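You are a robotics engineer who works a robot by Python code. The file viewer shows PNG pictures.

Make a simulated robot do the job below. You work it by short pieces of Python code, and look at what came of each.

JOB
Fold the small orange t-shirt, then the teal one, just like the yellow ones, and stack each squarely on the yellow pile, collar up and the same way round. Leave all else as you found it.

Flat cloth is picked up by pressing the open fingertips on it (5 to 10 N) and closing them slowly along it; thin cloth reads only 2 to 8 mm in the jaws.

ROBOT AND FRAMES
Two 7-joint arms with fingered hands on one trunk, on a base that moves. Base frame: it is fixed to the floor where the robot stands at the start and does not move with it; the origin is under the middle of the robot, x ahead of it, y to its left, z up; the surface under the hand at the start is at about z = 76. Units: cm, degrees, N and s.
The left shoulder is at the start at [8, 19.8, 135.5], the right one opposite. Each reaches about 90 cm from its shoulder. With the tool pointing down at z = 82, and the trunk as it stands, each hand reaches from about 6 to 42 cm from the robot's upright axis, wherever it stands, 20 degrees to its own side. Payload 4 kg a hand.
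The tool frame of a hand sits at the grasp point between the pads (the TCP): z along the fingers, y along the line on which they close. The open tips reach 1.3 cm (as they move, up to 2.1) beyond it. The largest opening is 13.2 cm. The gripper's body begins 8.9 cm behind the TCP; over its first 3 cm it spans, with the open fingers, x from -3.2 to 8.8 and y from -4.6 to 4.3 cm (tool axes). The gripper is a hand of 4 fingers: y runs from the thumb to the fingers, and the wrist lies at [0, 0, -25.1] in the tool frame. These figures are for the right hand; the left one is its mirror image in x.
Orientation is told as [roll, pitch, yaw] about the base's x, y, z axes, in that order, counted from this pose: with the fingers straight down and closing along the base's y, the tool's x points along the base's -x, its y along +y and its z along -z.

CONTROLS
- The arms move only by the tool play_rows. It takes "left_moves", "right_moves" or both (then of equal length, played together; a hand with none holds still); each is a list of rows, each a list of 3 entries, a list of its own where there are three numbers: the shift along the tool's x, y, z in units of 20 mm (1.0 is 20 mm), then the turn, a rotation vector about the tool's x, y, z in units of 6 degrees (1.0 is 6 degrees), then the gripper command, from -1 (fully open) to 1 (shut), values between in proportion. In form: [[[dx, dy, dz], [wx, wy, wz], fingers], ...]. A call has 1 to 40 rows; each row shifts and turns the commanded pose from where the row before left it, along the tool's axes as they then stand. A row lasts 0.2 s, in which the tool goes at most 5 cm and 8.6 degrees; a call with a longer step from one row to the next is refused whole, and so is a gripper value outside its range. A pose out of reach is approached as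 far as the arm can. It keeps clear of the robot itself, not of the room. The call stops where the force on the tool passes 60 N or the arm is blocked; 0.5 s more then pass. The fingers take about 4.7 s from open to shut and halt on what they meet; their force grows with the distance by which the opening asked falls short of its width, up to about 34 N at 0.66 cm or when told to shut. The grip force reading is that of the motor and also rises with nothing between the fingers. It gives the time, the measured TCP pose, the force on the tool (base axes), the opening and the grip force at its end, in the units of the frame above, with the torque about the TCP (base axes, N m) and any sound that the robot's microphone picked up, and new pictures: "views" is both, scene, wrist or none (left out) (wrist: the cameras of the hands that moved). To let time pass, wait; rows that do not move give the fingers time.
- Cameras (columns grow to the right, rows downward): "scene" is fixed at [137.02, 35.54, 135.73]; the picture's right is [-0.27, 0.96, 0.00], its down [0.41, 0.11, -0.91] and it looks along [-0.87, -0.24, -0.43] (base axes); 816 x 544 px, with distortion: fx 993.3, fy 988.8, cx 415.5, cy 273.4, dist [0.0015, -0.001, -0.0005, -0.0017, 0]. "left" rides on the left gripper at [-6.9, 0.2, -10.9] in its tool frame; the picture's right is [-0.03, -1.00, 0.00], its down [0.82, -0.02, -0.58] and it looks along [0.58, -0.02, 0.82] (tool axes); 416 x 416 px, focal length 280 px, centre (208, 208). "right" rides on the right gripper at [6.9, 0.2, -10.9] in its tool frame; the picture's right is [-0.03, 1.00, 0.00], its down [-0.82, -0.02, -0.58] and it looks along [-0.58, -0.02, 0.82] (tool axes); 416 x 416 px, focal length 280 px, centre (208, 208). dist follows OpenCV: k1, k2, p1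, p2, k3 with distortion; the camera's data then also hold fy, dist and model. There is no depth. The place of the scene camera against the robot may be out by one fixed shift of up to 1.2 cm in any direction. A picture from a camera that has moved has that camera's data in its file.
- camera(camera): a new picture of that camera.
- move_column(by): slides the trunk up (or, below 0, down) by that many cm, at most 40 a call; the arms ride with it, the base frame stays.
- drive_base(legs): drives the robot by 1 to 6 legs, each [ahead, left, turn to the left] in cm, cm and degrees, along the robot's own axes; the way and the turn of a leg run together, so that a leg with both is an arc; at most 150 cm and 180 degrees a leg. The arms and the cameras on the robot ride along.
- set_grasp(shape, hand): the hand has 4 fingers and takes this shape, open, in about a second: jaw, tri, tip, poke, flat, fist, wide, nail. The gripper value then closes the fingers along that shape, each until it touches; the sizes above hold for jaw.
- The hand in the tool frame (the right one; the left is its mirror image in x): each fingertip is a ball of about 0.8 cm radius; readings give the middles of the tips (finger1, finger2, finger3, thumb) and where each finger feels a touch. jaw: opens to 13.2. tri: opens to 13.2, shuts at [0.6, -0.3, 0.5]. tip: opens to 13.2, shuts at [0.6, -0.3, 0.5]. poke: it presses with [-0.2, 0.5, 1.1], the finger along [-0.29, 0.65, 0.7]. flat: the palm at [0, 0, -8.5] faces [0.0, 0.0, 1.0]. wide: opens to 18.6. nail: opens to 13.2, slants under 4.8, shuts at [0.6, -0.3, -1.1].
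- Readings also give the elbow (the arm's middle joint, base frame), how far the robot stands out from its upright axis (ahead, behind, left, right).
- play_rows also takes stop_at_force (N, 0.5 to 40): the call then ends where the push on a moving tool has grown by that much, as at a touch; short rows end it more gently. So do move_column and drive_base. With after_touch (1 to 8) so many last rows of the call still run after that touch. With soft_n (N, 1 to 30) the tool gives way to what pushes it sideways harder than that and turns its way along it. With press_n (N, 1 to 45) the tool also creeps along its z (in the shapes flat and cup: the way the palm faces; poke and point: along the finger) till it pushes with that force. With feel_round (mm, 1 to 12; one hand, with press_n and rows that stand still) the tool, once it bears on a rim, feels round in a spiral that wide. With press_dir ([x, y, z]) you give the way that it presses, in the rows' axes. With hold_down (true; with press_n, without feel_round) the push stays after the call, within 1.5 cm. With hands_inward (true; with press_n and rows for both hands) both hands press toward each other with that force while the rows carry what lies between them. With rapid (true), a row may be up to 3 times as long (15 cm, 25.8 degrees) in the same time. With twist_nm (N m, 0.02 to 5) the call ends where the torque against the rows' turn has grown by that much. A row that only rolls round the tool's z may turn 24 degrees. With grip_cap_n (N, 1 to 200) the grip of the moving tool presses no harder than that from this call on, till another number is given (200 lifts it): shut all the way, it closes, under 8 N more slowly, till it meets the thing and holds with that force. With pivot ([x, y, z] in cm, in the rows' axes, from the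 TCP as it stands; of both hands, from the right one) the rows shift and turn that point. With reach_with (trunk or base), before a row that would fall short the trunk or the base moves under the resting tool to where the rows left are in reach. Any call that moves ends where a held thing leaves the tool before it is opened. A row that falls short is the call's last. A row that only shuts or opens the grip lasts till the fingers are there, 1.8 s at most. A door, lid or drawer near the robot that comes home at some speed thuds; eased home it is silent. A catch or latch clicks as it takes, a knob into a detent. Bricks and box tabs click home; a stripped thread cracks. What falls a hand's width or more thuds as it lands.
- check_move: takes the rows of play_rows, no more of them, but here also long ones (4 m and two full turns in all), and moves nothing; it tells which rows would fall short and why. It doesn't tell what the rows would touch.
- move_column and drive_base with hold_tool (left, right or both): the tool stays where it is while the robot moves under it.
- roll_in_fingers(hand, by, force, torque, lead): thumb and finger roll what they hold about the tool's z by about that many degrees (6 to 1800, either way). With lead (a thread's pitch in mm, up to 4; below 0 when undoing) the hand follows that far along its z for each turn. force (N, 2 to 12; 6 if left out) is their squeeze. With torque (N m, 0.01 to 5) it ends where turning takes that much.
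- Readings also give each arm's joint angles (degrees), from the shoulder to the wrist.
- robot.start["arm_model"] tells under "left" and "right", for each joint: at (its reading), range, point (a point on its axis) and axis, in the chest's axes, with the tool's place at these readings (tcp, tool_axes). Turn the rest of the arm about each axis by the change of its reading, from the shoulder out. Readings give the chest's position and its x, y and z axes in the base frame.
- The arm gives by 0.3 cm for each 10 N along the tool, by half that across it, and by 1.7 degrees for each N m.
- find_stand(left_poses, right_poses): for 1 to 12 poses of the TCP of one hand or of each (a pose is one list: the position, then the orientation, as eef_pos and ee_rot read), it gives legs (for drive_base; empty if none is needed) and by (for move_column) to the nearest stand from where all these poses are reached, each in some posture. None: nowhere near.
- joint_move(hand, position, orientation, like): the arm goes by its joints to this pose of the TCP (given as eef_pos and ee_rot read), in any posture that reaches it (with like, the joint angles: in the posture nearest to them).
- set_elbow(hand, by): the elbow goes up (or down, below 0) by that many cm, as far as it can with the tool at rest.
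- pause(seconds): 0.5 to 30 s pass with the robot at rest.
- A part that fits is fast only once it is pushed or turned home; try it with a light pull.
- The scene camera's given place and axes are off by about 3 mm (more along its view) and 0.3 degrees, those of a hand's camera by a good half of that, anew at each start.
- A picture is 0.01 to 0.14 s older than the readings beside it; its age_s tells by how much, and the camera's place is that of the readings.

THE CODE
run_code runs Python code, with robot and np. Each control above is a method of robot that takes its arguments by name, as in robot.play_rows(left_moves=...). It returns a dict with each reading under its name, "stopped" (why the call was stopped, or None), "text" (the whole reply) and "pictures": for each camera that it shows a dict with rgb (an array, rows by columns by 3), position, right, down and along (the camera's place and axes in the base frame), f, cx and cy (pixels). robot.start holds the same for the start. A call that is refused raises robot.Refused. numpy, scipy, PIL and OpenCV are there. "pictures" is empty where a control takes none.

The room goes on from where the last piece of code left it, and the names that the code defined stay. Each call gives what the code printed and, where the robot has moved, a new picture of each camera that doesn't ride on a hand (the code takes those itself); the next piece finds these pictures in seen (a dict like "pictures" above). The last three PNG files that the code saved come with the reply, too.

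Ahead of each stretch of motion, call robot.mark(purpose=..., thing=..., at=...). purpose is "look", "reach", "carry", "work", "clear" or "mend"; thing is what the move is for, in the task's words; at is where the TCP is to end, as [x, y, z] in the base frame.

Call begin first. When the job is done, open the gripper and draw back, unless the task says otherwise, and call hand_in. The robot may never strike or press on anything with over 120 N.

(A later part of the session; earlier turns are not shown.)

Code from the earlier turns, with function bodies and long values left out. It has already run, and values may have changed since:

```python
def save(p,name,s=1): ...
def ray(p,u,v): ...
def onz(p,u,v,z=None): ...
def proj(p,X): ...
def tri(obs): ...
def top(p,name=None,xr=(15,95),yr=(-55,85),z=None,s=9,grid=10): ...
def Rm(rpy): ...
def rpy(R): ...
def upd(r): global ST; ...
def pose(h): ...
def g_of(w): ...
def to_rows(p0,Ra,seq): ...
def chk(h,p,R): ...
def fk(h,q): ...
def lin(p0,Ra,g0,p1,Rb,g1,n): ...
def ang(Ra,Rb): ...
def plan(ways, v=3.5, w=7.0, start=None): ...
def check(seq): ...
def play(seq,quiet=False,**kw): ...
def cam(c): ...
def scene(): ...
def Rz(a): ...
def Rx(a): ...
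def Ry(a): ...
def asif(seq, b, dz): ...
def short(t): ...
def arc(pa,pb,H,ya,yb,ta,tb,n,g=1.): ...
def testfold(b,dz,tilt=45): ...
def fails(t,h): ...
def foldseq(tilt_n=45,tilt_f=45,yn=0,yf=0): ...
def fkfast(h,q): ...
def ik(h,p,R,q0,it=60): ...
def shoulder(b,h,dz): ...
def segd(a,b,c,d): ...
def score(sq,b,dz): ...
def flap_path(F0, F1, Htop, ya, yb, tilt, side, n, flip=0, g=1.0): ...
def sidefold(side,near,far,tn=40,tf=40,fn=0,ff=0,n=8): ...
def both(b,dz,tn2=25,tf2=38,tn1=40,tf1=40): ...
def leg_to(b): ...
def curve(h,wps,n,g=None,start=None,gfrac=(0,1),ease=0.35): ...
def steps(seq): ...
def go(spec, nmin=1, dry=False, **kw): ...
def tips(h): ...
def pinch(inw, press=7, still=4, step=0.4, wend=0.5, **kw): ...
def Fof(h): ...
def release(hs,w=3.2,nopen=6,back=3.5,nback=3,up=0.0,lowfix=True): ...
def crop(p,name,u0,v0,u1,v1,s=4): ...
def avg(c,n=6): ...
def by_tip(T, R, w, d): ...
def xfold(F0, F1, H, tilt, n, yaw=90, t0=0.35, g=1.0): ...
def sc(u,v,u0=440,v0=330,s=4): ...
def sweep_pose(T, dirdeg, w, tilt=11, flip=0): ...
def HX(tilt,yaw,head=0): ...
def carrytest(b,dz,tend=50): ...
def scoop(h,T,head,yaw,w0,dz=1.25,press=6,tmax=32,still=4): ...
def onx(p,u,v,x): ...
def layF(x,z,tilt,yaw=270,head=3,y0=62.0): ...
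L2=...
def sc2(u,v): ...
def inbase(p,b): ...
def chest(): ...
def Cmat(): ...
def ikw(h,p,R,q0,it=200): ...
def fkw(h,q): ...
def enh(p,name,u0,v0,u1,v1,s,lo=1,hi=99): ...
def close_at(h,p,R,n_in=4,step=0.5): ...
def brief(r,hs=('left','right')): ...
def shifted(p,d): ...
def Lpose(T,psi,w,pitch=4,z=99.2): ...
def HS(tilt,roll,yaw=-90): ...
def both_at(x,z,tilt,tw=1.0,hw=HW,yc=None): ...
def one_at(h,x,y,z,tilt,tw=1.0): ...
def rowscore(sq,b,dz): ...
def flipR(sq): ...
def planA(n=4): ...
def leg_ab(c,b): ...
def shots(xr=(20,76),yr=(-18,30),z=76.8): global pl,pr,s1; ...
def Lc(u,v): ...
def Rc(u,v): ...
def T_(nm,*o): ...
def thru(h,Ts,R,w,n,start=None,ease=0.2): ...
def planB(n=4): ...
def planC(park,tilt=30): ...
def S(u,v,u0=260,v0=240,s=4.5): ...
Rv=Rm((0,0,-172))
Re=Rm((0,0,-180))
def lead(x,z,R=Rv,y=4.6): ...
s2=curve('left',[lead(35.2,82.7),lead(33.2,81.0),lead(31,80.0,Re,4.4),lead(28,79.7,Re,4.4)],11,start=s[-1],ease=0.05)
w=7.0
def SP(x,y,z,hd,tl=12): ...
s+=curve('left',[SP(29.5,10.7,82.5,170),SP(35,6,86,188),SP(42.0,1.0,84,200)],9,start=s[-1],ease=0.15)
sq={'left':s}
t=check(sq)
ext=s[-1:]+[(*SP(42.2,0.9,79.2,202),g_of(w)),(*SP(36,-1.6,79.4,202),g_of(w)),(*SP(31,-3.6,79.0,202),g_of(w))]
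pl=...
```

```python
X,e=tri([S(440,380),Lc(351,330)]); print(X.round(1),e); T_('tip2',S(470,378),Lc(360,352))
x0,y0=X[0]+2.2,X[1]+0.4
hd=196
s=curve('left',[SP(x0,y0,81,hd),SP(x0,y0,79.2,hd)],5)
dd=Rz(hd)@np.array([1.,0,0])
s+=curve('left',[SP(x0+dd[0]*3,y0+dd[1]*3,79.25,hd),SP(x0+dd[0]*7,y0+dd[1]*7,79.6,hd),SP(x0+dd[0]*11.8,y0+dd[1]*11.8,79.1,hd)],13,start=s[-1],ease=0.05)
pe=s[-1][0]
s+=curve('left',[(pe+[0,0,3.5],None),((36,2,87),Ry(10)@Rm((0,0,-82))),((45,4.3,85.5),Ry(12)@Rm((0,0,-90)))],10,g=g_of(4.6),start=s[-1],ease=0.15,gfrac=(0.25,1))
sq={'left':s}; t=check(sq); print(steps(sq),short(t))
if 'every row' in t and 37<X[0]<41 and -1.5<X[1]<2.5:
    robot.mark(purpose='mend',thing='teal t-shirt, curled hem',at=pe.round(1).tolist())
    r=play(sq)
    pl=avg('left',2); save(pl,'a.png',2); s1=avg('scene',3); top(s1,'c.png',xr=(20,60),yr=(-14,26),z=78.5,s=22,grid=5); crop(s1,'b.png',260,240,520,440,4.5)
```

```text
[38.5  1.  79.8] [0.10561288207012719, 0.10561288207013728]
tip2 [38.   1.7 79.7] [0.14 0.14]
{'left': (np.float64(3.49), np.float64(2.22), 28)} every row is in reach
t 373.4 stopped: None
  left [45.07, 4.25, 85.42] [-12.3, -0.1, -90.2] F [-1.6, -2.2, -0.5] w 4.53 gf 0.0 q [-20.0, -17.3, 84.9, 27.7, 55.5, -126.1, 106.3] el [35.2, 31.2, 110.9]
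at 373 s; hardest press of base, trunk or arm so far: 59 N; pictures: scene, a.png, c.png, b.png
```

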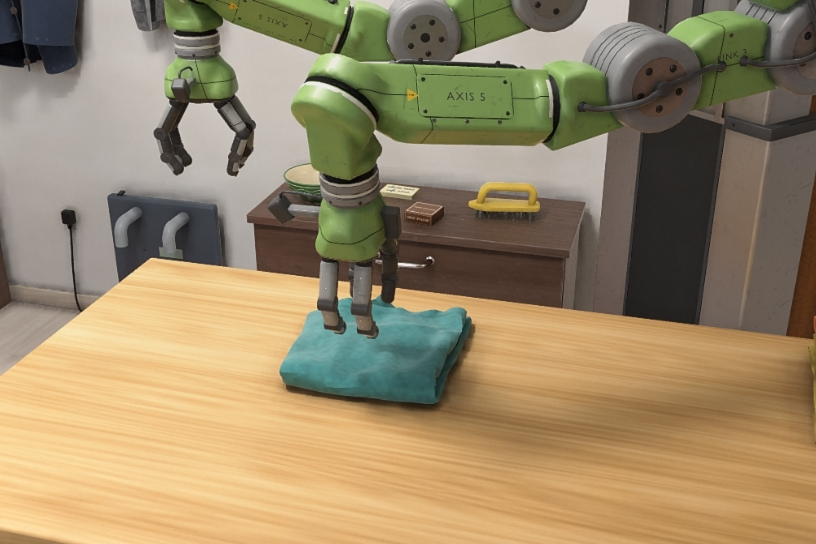

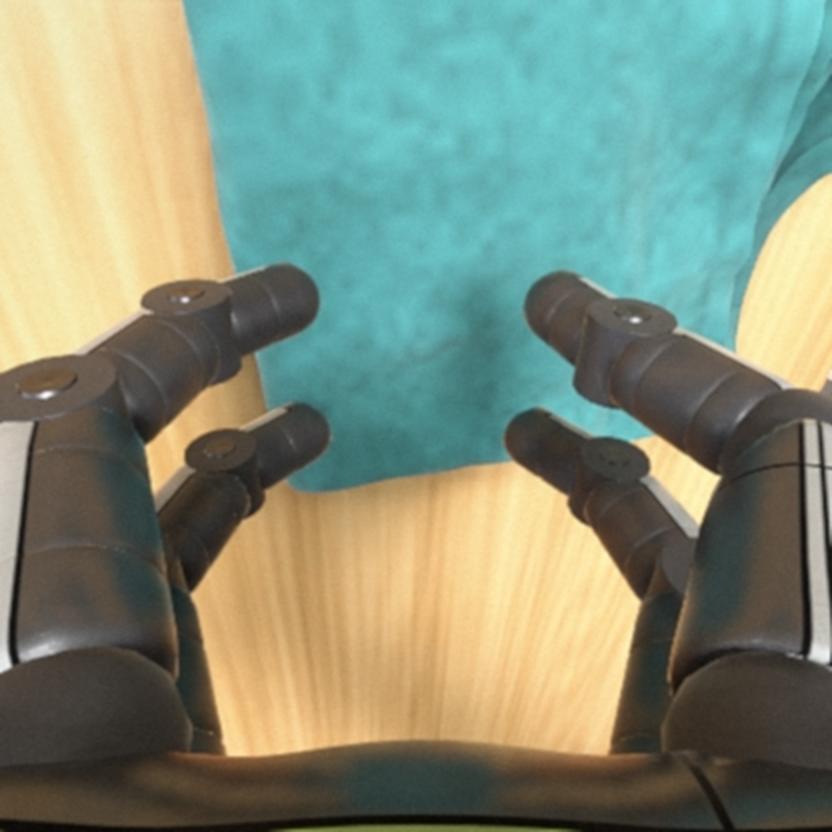

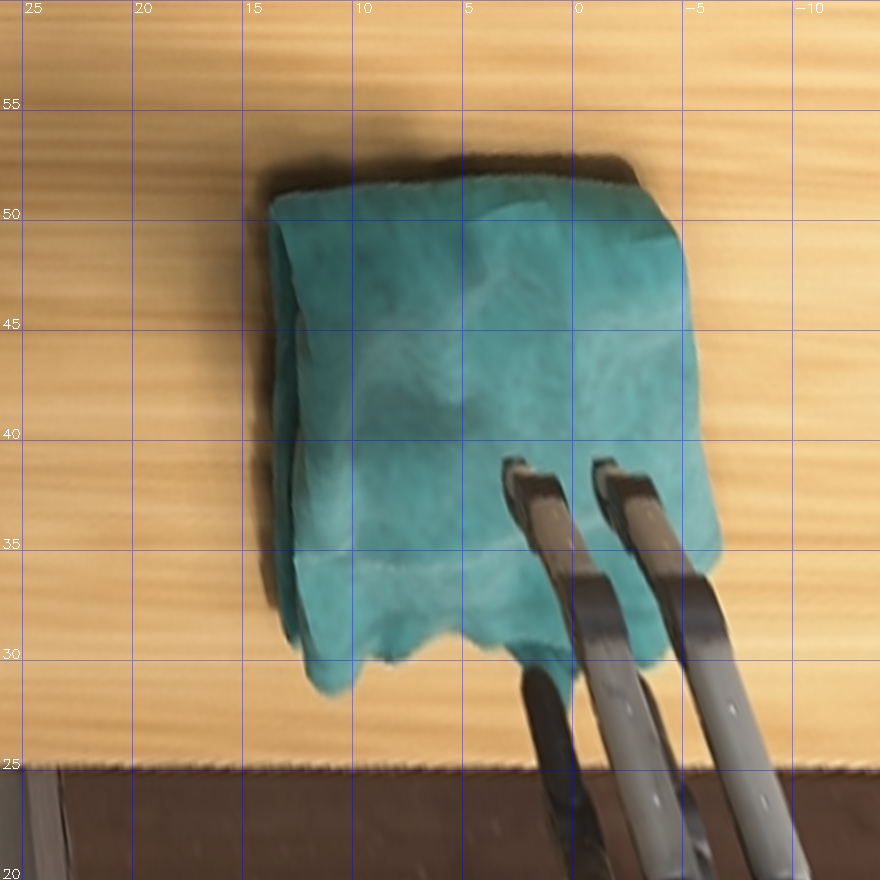

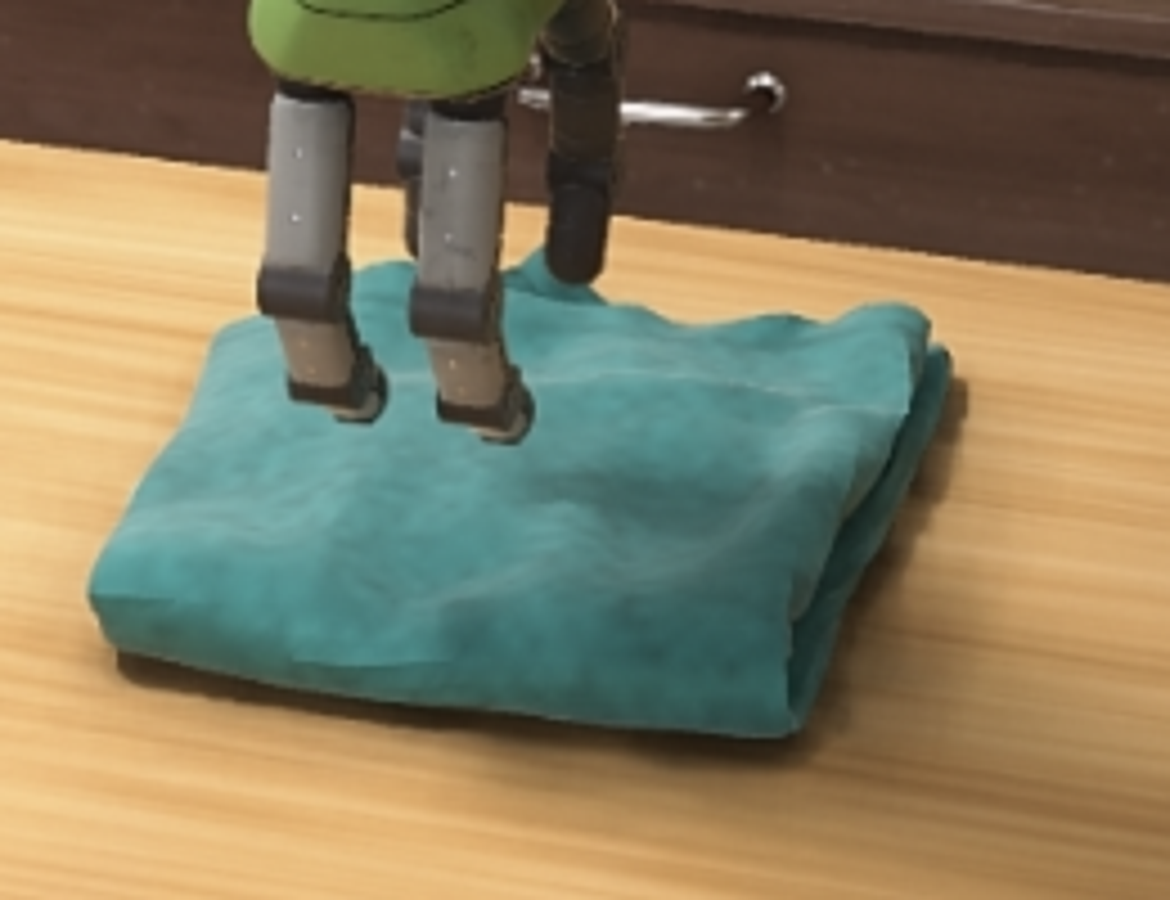

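```python
for uv in ((185,0),(205,115),(225,240),(250,330),(272,410),(292,485)): print(onz(*Lc(*uv),77.7).round(1),end=' ')
print()
for uv in ((320,492),(420,476),(500,462),(645,437)): print(onz(*Lc(*uv),78.6).round(1),end=' ')
top(pl,'b.png',xr=(24,54),yr=(-10,20),z=78.2,s=30,grid=2)
wp=[layF(52.3,104.5,0),layF(52.3,101.4,10),layF(51,100,18),layF(47,99.9,22),layF(42,99.5,30),layF(36.5,97.2,42),layF(32,93.2,48),layF(29.0,89.1,50),layF(27.3,85.4,50),layF(23,86,50),layF(24,92,42)]
cz=chest()[0][2]
for b in ((-5,15,0),(-5,20,0),(-3,20,-10),(0,25,-15),(-2,28,-10),(0,20,-10)):
    for z in (139,142.5):
        sq=asif({'left':[(p,R,1.0) for p,R in wp]},b,z-cz)
        print(b,z,fails(check(sq),'left'))
```

```text
[49.4 -2.9 77.7] [49.4 -0.4 77.7] [49.5  3.1 77.7] [49.2  6.2 77.7] [48.8  9.6 77.7] [48.5 13.5 77.7] 
[47.4 13.3 78.6] [43.2 13.1 78.6] [39.6 12.9 78.6] [32.7 12.6 78.6] (-5, 15, 0) 139 ([], '')
(-5, 15, 0) 142.5 ([], '')
(-5, 20, 0) 139 ([], '')
(-5, 20, 0) 142.5 ([], '')
(-3, 20, -10) 139 ([10, 11], 'row 10: joint 1 at its end (1 is at the shoulder)')
(-3, 20, -10) 142.5 ([10, 11], 'row 10: joint 1 at its end (1 is at the shoulder)')
(0, 25, -15) 139 ([8, 9, 10, 11], 'row 8: joint 1 at its end (1 is at the shoulder)')
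(0, 25, -15) 142.5 ([8, 9, 10, 11], 'row 8: joint 1 at its end (1 is at the shoulder)')
(-2, 28, -10) 139 ([9, 10, 11], 'row 9: joint 1 at its end (1 is at the shoulder)')
(-2, 28, -10) 142.5 ([9, 10, 11], 'row 9: joint 1 at its end (1 is at the shoulder)')
(0, 20, -10) 139 ([9, 10, 11], 'row 9: joint 1 at its end (1 is at the shoulder)')
(0, 20, -10) 142.5 ([9, 10, 11], 'row 9: joint 1 at its end (1 is at the shoulder)')
at 373 s; hardest press of base, trunk or arm so far: 59 N; pictures: scene, b.png
```

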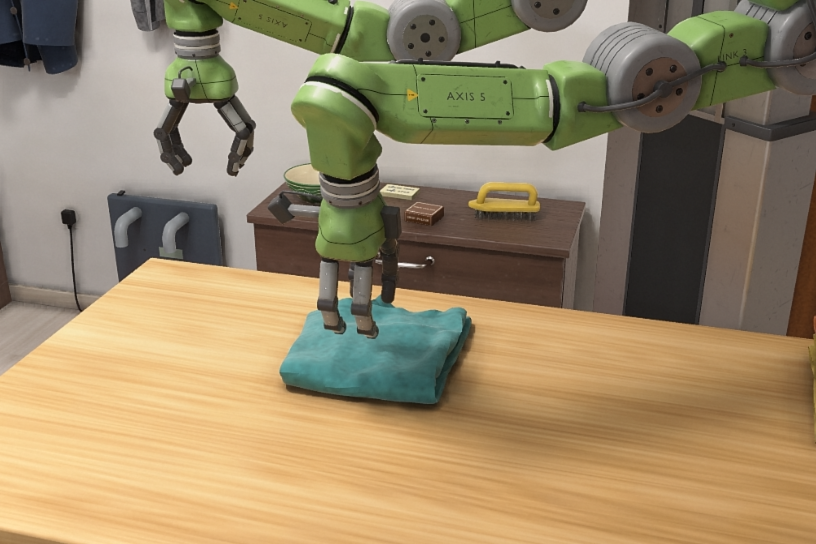

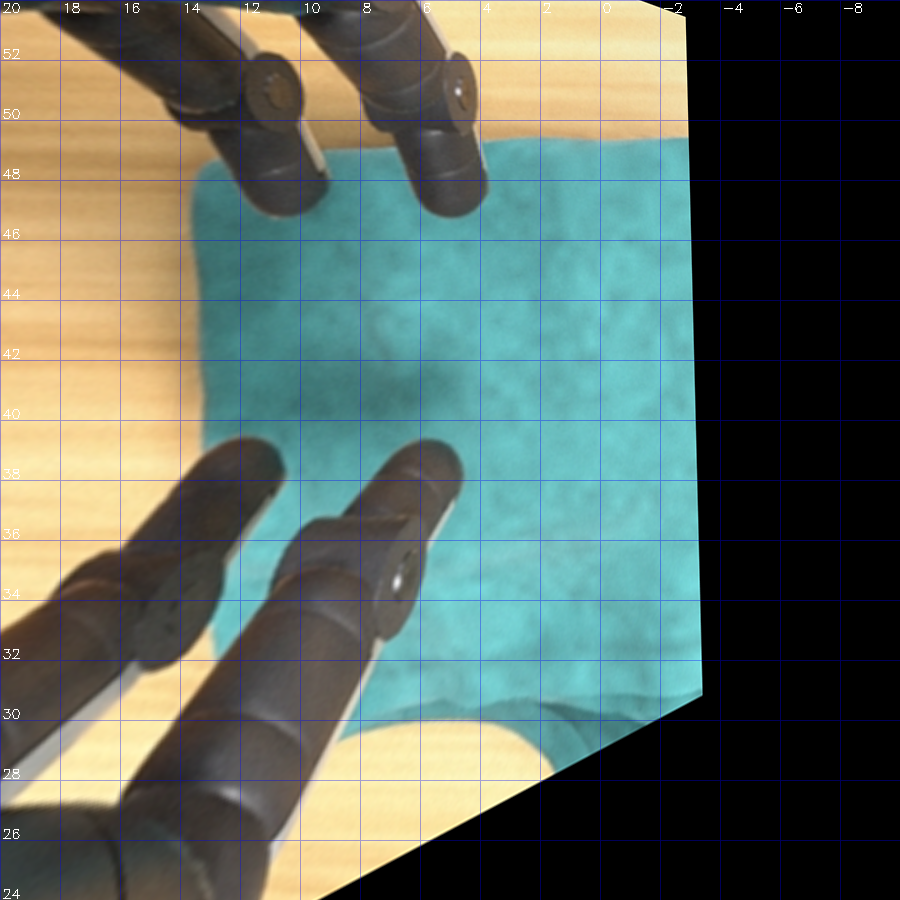

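```python
T=np.array([50.35,4.45,77.15]); w0=3.85; head=182
Rg=HX(np.degrees(np.arcsin(1.25/(w0+1.6))),90,head)
pg=by_tip(T,Rg,w0,Rz(head)@np.array([1.,0,0]))
robot.mark(purpose='reach',thing='folded teal t-shirt',at=pg.round(1).tolist())
r=go({'left':([(pg+[0.25,0,2.8],Rg),(pg,None)],g_of(w0))},nmin=8,gfrac=(0,0.4))
print(tips('left').round(2))
sq={'left':scoop('left',T,head,90,w0)}
t=check(sq); print(steps(sq),short(t))
if r and not r['stopped'] and 'every row' in t:
    r=play(sq,press_n=6)
    print(tips('left').round(2))
    pl=avg('left',2); save(pl,'a.png',2); s1=avg('scene',3); crop(s1,'b.png',260,240,520,440,4.5)
```

```text
t 375.4 stopped: None
  left [47.75, 4.33, 78.37] [-13.1, 0.1, -87.7] F [1.1, -0.2, 0.7] w 3.81 gf 0.0 q [-16.4, -8.8, 70.1, 24.4, 48.2, -112.8, 96.0] el [36.9, 30.0, 108.9]
[[50.33  2.64 77.18]
 [50.13  6.22 77.3 ]
 [44.99  6.03 78.63]
 [44.97  2.43 78.36]]
{'left': (np.float64(0.26), np.float64(4.85), 16)} every row is in reach
t 378.9 stopped: None
  left [49.17, 4.29, 77.32] [-31.7, 0.1, -88.1] F [-5.7, -0.6, 10.8] w 1.29 gf 33.9 q [-7.5, 14.7, 50.7, 8.9, 63.3, -117.5, 87.2] el [43.4, 26.0, 110.4]
[[49.67  2.47 76.94]
 [49.57  6.05 76.75]
 [47.97  6.01 77.65]
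 [48.32  2.46 77.63]]
at 379 s; hardest press of base, trunk or arm so far: 59 N; pictures: scene, a.png, b.png
```

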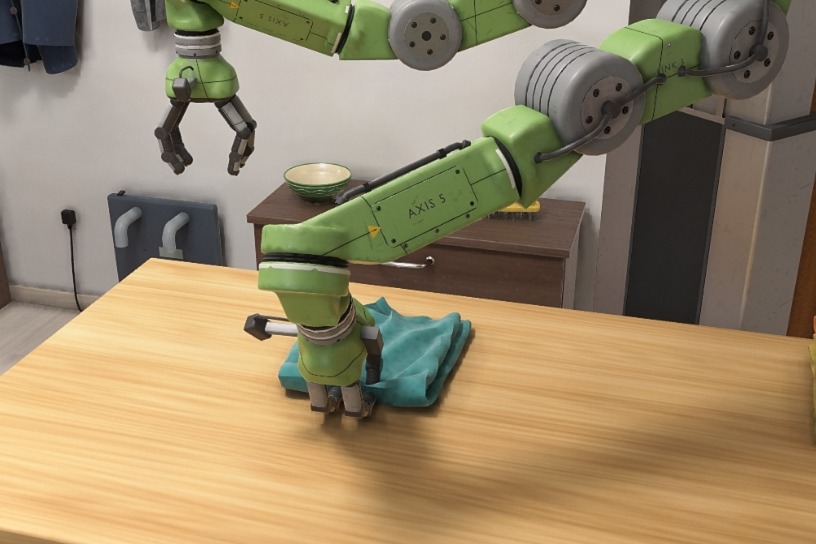

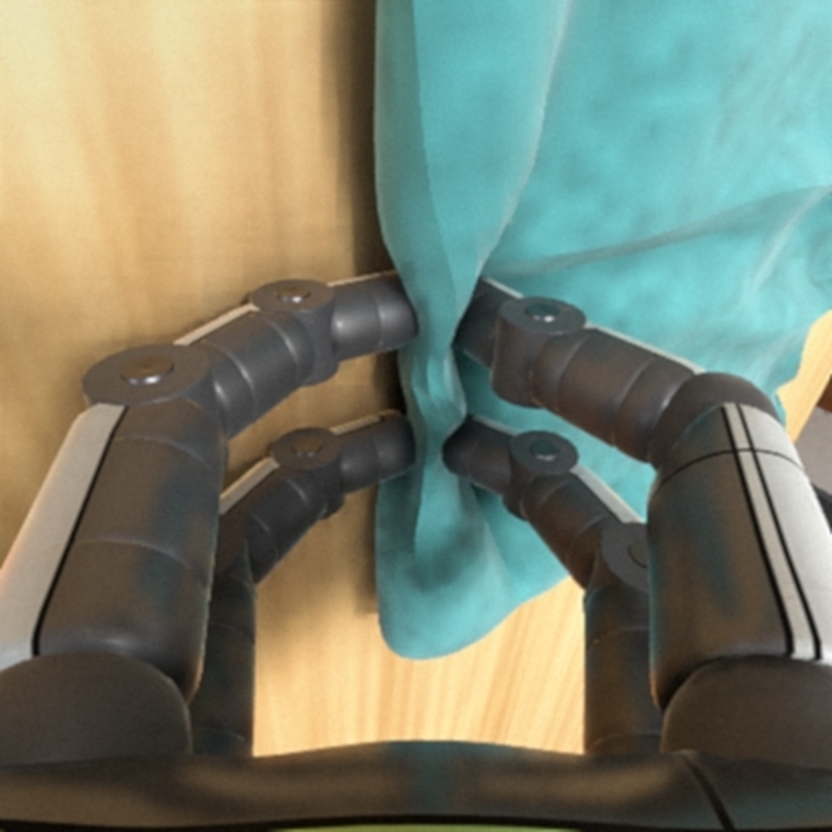

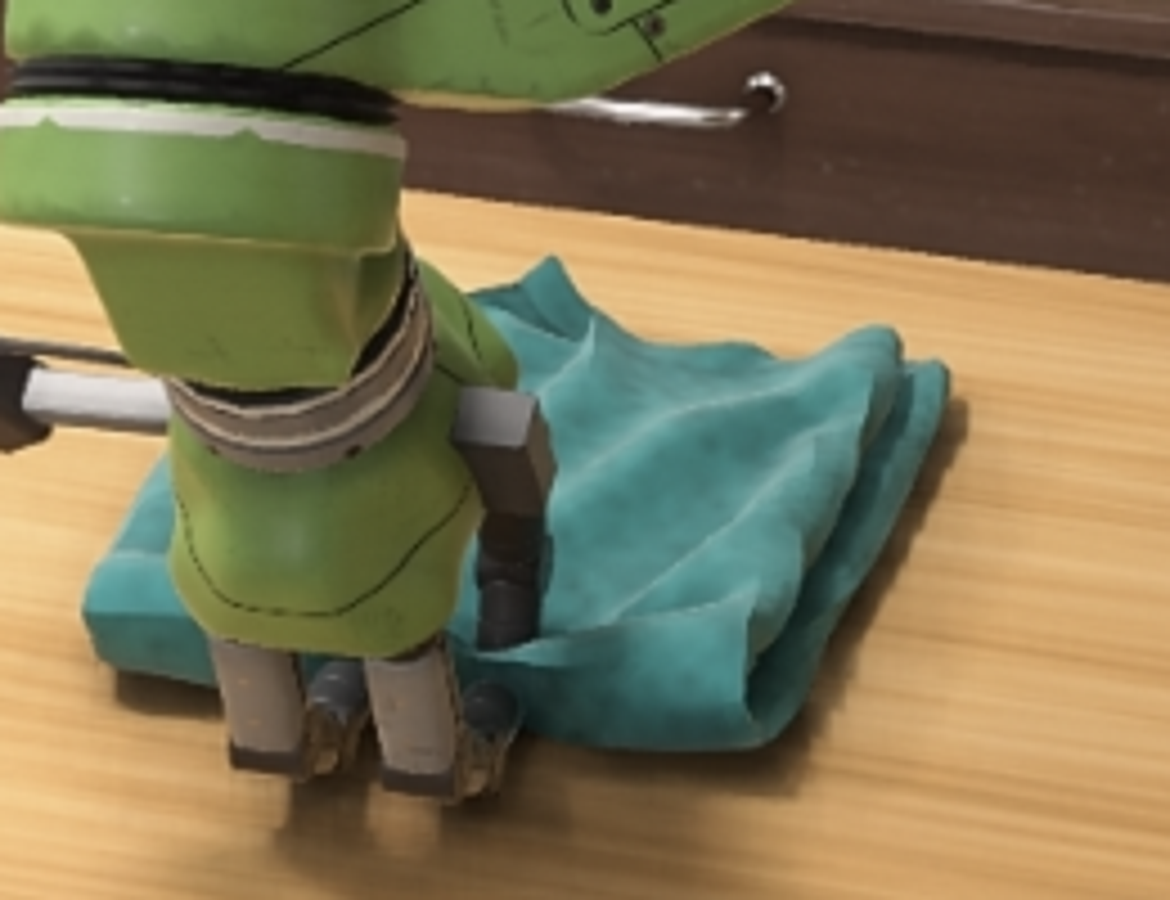

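```python
robot.mark(purpose='carry',thing='folded teal t-shirt',at=[27.2,62.0,85.5])
r=upd(robot.move_column(by=12.0)); brief(r,['left']); print(r['stopped'],r['chest position'])
if not r['stopped']:
    r=go({'left':([((46.8,4.4,95),HX(20,90,182)),((44.5,5.0,99.5),HX(0,90,182))],None)},nmin=9)
    pl=avg('left',2); save(pl,'a.png',2); s1=avg('scene',3); crop(s1,'b.png',240,110,500,420,3.5)
```

```text
t 381.0 stopped: None
  left [49.22, 4.36, 88.78] [-31.8, 0.2, -88.1] F [-0.2, -1.8, -2.8] w 1.26 gf 33.5 q [-7.5, 15.0, 50.3, 8.2, 62.6, -116.4, 86.3] el [43.4, 25.9, 122.5]
None [10.61, 31.46, 142.44]
t 383.5 stopped: None
  left [44.49, 5.16, 99.58] [-0.1, -0.4, -87.8] F [-0.1, -0.4, -1.3] w 1.23 gf 33.7 q [-26.7, -27.8, 87.6, 41.7, 44.9, -126.2, 114.0] el [32.6, 33.8, 122.2]
at 385 s; hardest press of base, trunk or arm so far: 59 N; pictures: scene, a.png, b.png
```

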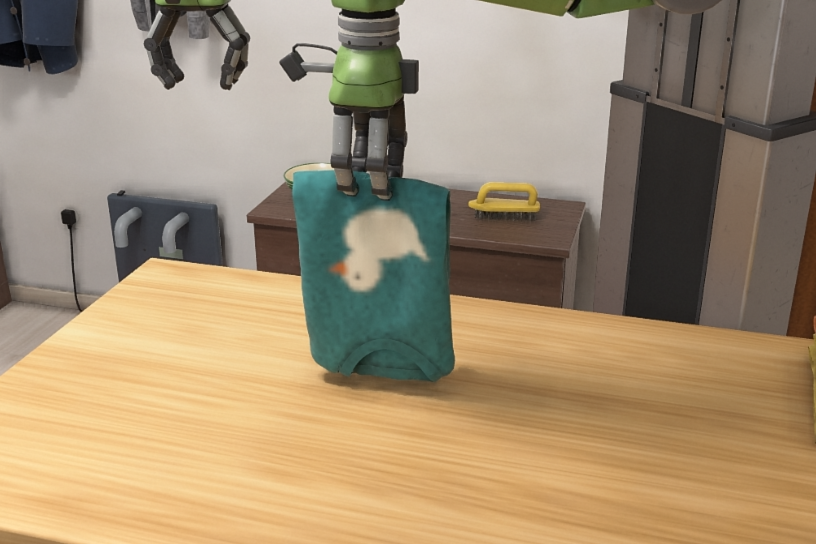

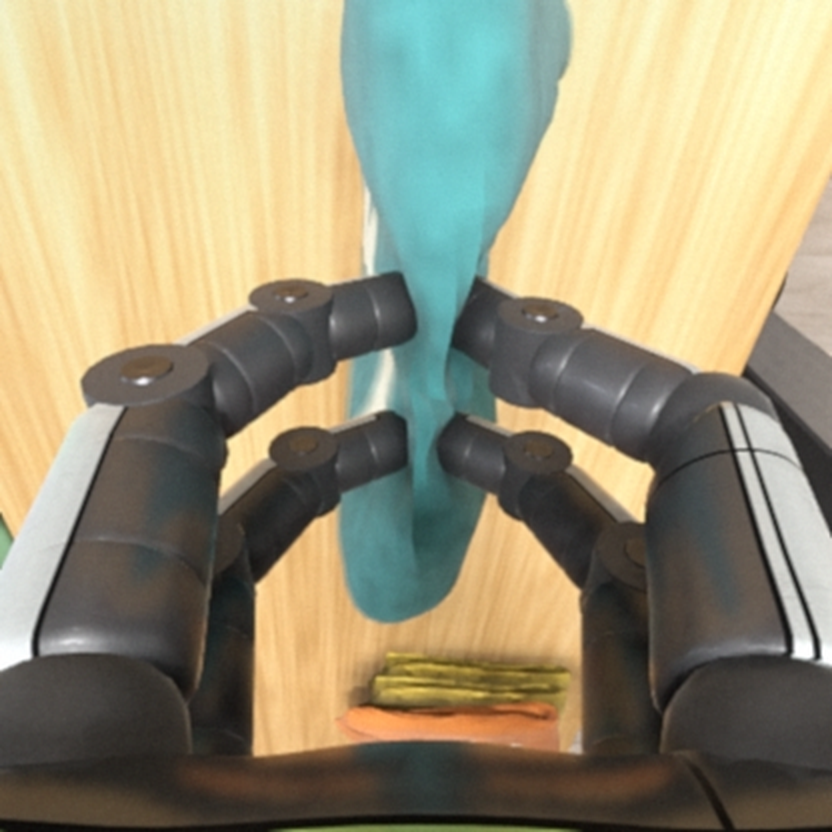

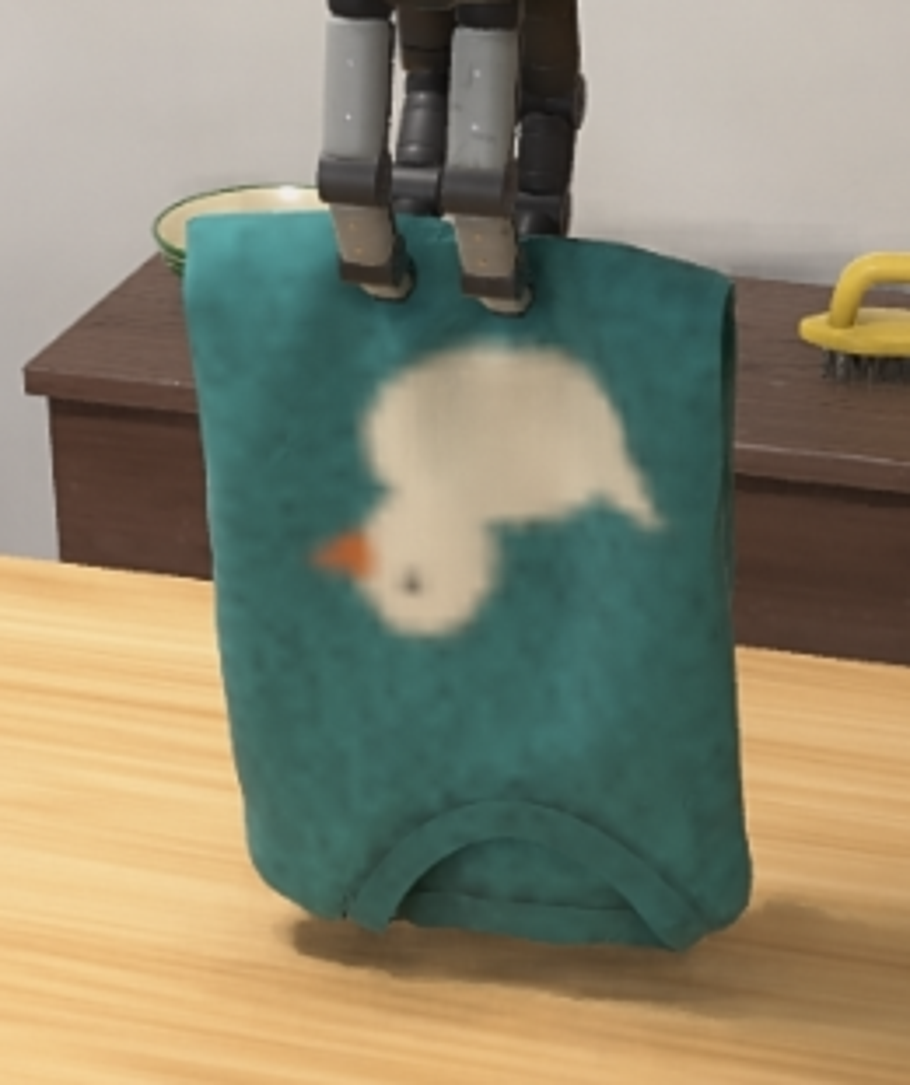

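```python
def S(u,v,u0=240,v0=110,s=3.5): return (s1,u0+u/s,v0+v/s)
for nm,uv in dict(topR=(186,220),topL=(728,280),midR=(212,570),midL=(733,600),shR=(252,860),shL=(750,895),colR=(385,930),colL=(682,950)).items(): print(nm,onx(*S(*uv),45.2).round(1))
print(pose('left')[0])
r=upd(robot.drive_base(legs=[leg_to((-4.5,16.5,0))])); brief(r); print(r['stopped'],r['robot x, y, heading'],r['chest position'])
pl=avg('left',3); save(pl,'a.png',2); s1=avg('scene',3); crop(s1,'b.png',400,100,816,460,2.6)
```

```text
topR [ 45.2  -3.5 100.7]
topL [ 45.2  13.3 100.5]
midR [45.2 -3.3 89.1]
midL [45.2 13.6 90.2]
shR [45.2 -2.4 78.6]
shL [45.2 14.3 79.9]
colR [45.2  2.1 76.7]
colL [45.2 12.1 77.6]
[44.49  5.16 99.58]
t 387.3 stopped: None
  left [39.34, 18.75, 99.57] [-0.3, -0.4, -47.9] F [-1.1, -0.4, -0.5] w 1.2 gf 33.8 q [-26.6, -27.7, 87.6, 41.6, 45.0, -126.3, 113.9] el [11.8, 32.9, 122.2]
  right [39.85, -22.82, 102.91] [-0.3, -0.2, -130.1] F [0.5, 0.1, 2.5] w 5.94 gf 0.1 q [28.8, -17.4, 77.0, 50.7, 56.3, -143.2, 67.2] el [13.7, -8.3, 121.0]
None [-4.16, 17.15, -0.5] [-3.69, 17.11, 142.37]
at 389 s; hardest press of base, trunk or arm so far: 59 N; pictures: scene, a.png, b.png
```

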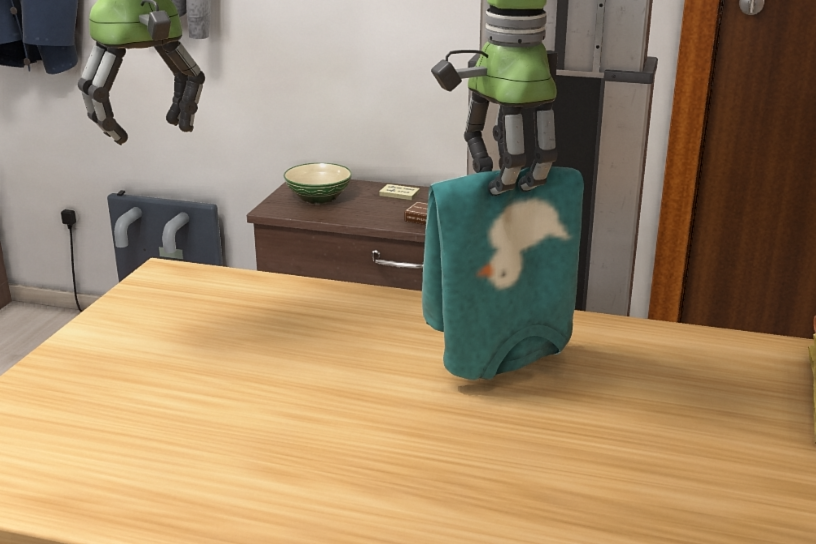

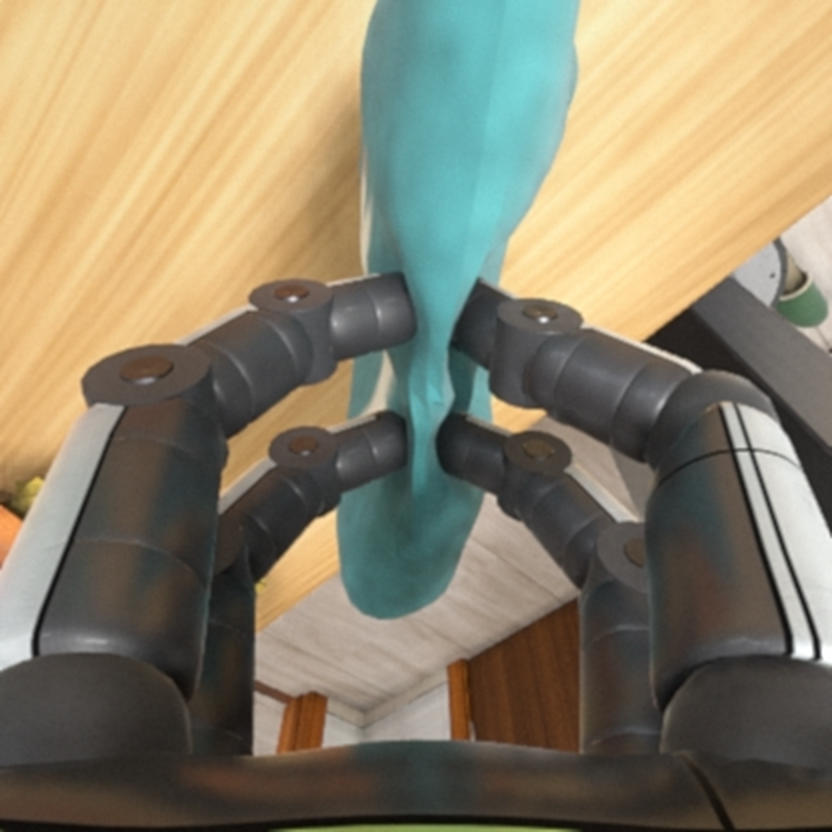

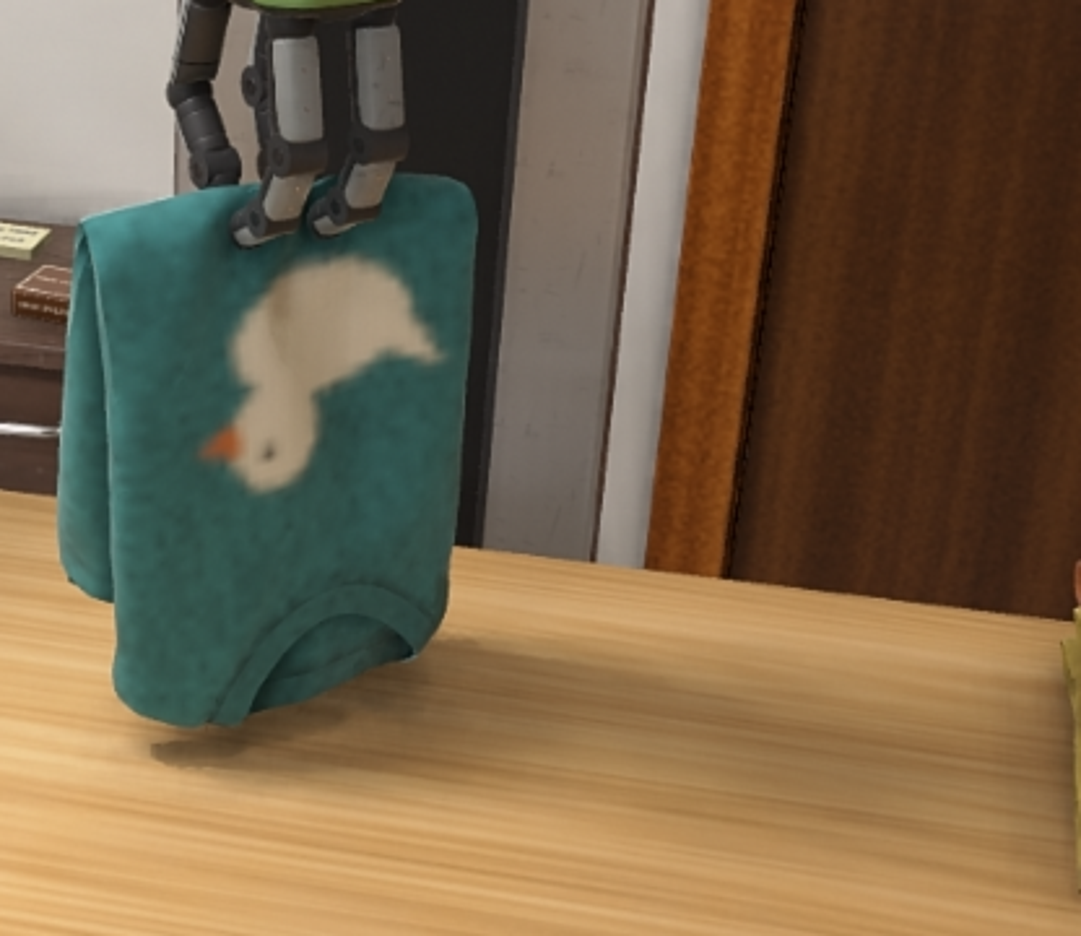

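```python
P1=(np.array([44.49,5.16,99.58]),Rm((-0.1,-0.4,-87.8))); P2=pose('left')
def intool(p,P):
    # camera as seen from the hand, with the hand put upright at the origin, closing along x
    M=Rm((0,0,-90))@P[1].T; q=dict(p)
    q['position']=M@(np.array(p['position'])-P[0])
    for k in ('right','down','along'): q[k]=M@np.array(p[k])
    return q
q1,q2=intool(s1,P1),intool(s1,P2)
pts=dict(topR=((186,220),(82,222)),topL=((728,280),(472,190)),beak=((312,562),(200,456)),eye=((412,582),(267,452)),tail=((663,526),(445,357)),shR=((255,865),(117,692)),shL=((748,900),(445,612)),colR=((387,932),(240,722)),colL=((682,951),(415,657)),neck=((505,803),(360,587)))
for nm,(a,b) in pts.items():
    X,e=tri([(q1,240+a[0]/3.5,110+a[1]/3.5),(q2,400+b[0]/2.6,100+b[1]/2.6)]); print(nm,X.round(1),np.round(e[0],2))
print('hem corner',onx(q2,400+70/2.6,100+582/2.6,-2.0).round(1),onx(q2,400+110/2.6,100+600/2.6,-2.0).round(1))
top(L2,'b.png',xr=(18,55),yr=(45,80),z=82,s=26,grid=5)
```

```text
topR [-0.7 -9.1  0.9] 0.18
topL [1.2 8.1 0.7] 0.28
beak [ 1.6 -4.7 -9.2] 0.12
eye [ 1.6 -1.5 -9.6] 0.05
tail [ 2.4  6.6 -6.4] 0.04
shR [  0.1  -7.4 -20.9] 0.44
shL [  0.6   9.1 -20.1] 0.04
colR [  2.   -2.4 -22.1] 0.02
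colL [  1.3   7.2 -21.8] 0.08
neck [  3.9   2.1 -15.7] 0.04
hem corner [ -2.   -8.7 -15.7] [ -2.   -6.8 -17.1]
at 389 s; hardest press of base, trunk or arm so far: 59 N; pictures: b.png
```

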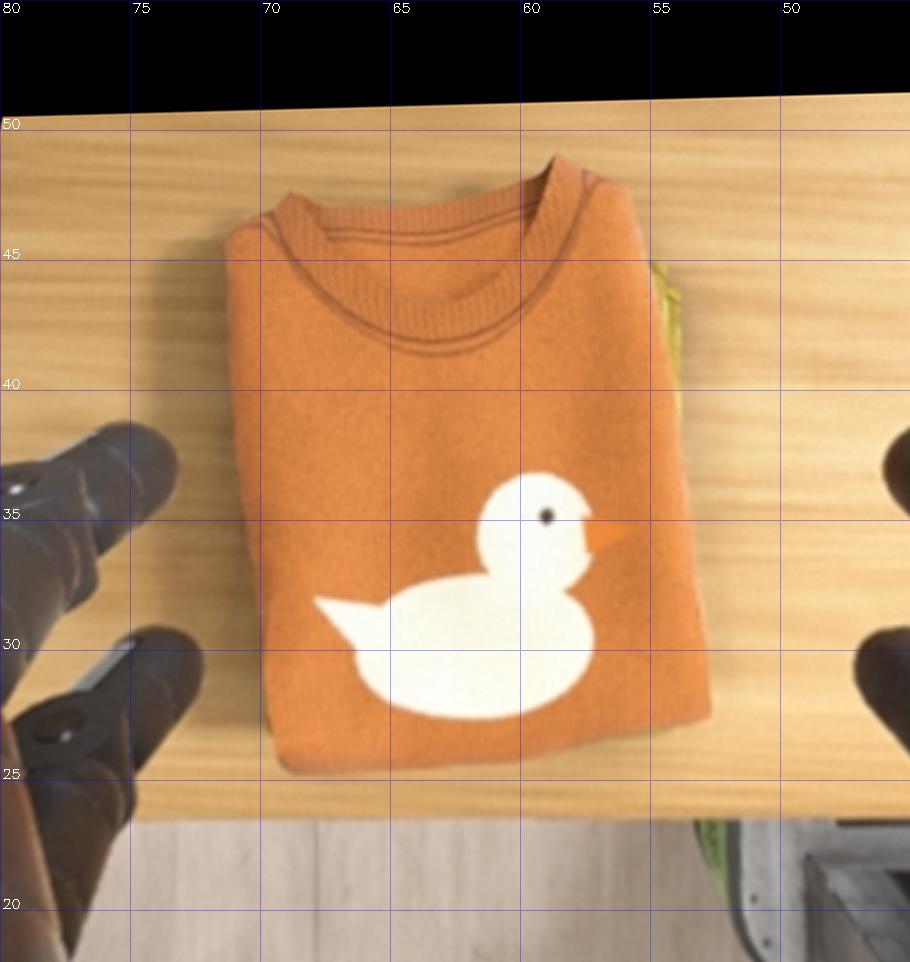

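```python
def LT(x,z,tl): return layF(x,z,tl,yaw=270,head=0,y0=62.2)
lay=[LT(52.3,103.0,10),LT(51,101.8,18),LT(47,101.6,22),LT(42.1,100.8,30),LT(36.2,98.4,42),LT(31.3,93.9,48),LT(28.6,89.6,50),LT(27.1,85.4,50)]
pre=[((49,33,103),Rm((0,0,-68))),((53.8,50,104.3),Rm((0,0,-85))),LT(53,103.8,3)]
sq=go({'left':(pre,None)},dry=True,vmax=3.2)
print(short(check({'left':sq['left'][2::3]+[(p,R,1.0) for p,R in lay]+[(*LT(22.5,86,50),0),(*LT(23,93,42),0)]})))
robot.mark(purpose='carry',thing='folded teal t-shirt',at=[26.7,62.2,85.7])
r=go({'left':(pre,None)},vmax=3.2)
if r:
    pl=avg('left',2); save(pl,'a.png',2.5)
```

```text
rows 19 every row is in reach
left fingertips at the last pose, as now bent (base frame): [[53.5, 60.3, 104.2], [53.7, 63.9, 104.2], [52.0, 63.9, 104.0], [52.0, 60.3, 104.0]]
every row is in reach
t 393.3 stopped: None
  left [52.89, 62.08, 104.43] [3.0, 0.3, -89.9] F [-0.3, -0.5, -3.1] w 1.2 gf 34.3 q [28.5, 20.8, 52.2, 32.8, 47.6, -129.1, 18.7] el [24.5, 47.6, 124.8]
at 394 s; hardest press of base, trunk or arm so far: 59 N; pictures: scene, a.png
```

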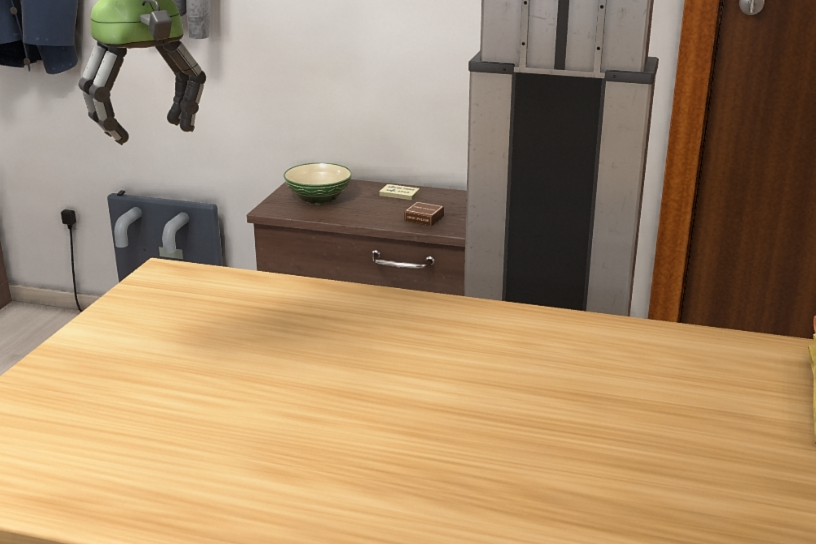

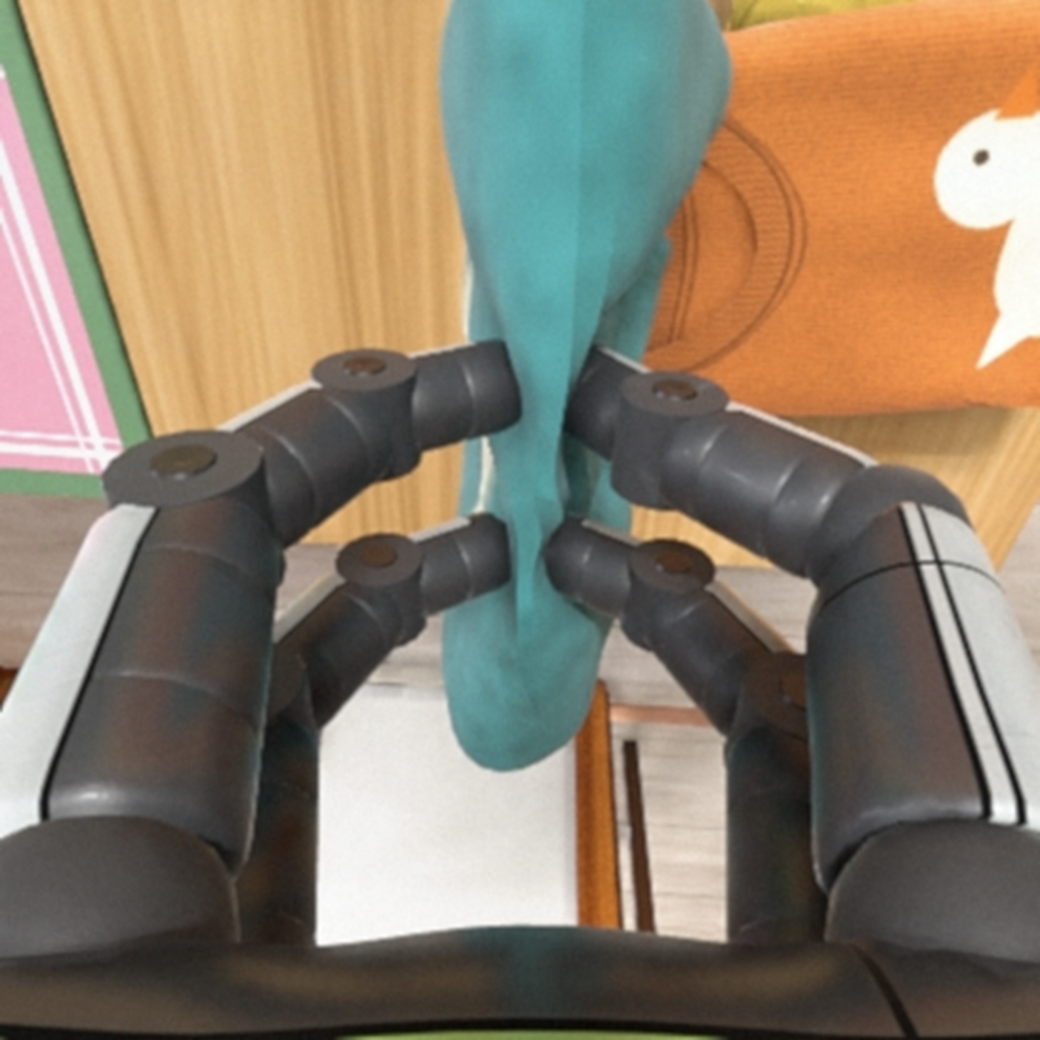

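```python
T_('eye',(pl,981/2.5,156/2.5),(L2,215,166.5))
u=proj(L2,np.array([32.0,67.9,82.])); T_('tail',(pl,977/2.5,369/2.5),(L2,u[0],u[1]))
u=proj(L2,np.array([41.3,63.2,82.])); T_('neck',(pl,805/2.5,228/2.5),(L2,u[0],u[1]))
top(pl,'b.png',xr=(18,55),yr=(45,80),z=82.3,s=26,grid=5)
```

```text
eye [35.3 59.1 82.6] [0.11 0.11]
tail [32.5 67.6 83.7] [0.16 0.16]
neck [41.2 62.9 81.1] [0.4 0.4]
at 394 s; hardest press of base, trunk or arm so far: 59 N; pictures: b.png
```

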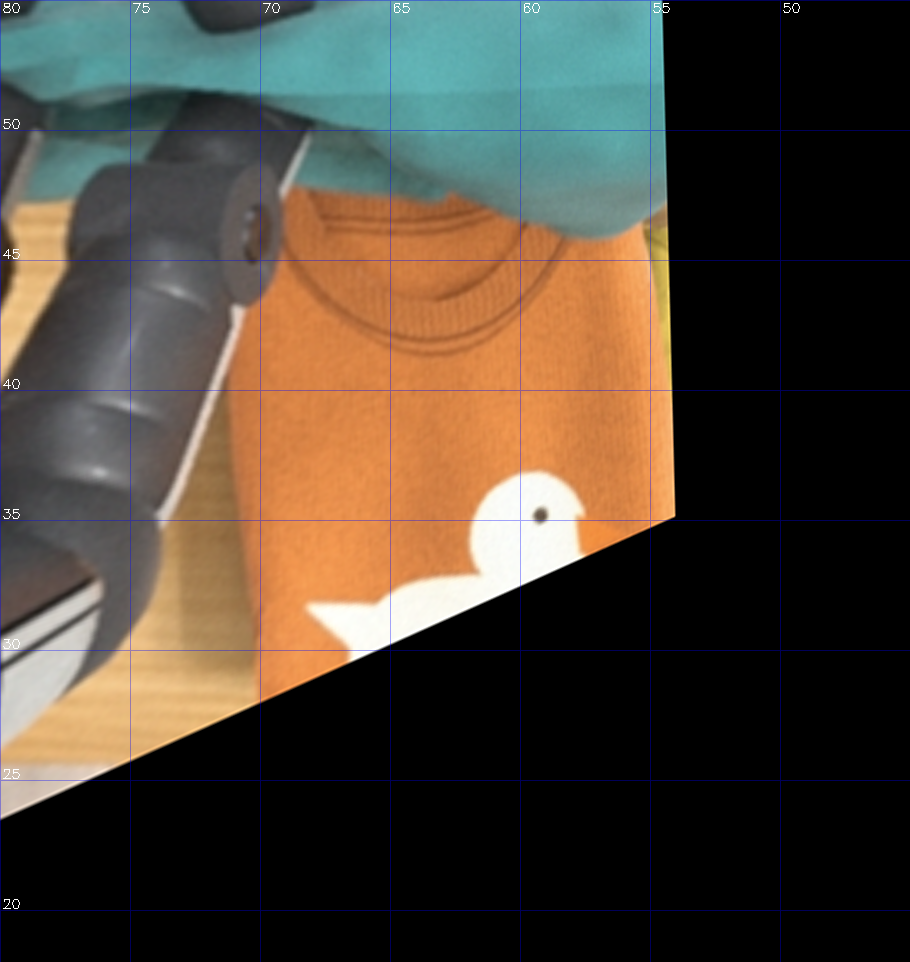

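```python
r=go({'left':(lay[:6],None)},nmin=18)
if r:
    pl=avg('left',2); save(pl,'a.png',2.5)
```

```text
t 398.9 stopped: None
  left [31.01, 62.15, 94.16] [47.9, -0.4, -90.2] F [-0.3, 0.0, 1.0] w 1.17 gf 34.1 q [72.9, -37.4, 47.2, 83.8, 75.2, -95.9, -46.2] el [3.0, 33.1, 112.7]
at 400 s; hardest press of base, trunk or arm so far: 59 N; pictures: scene, a.png
```

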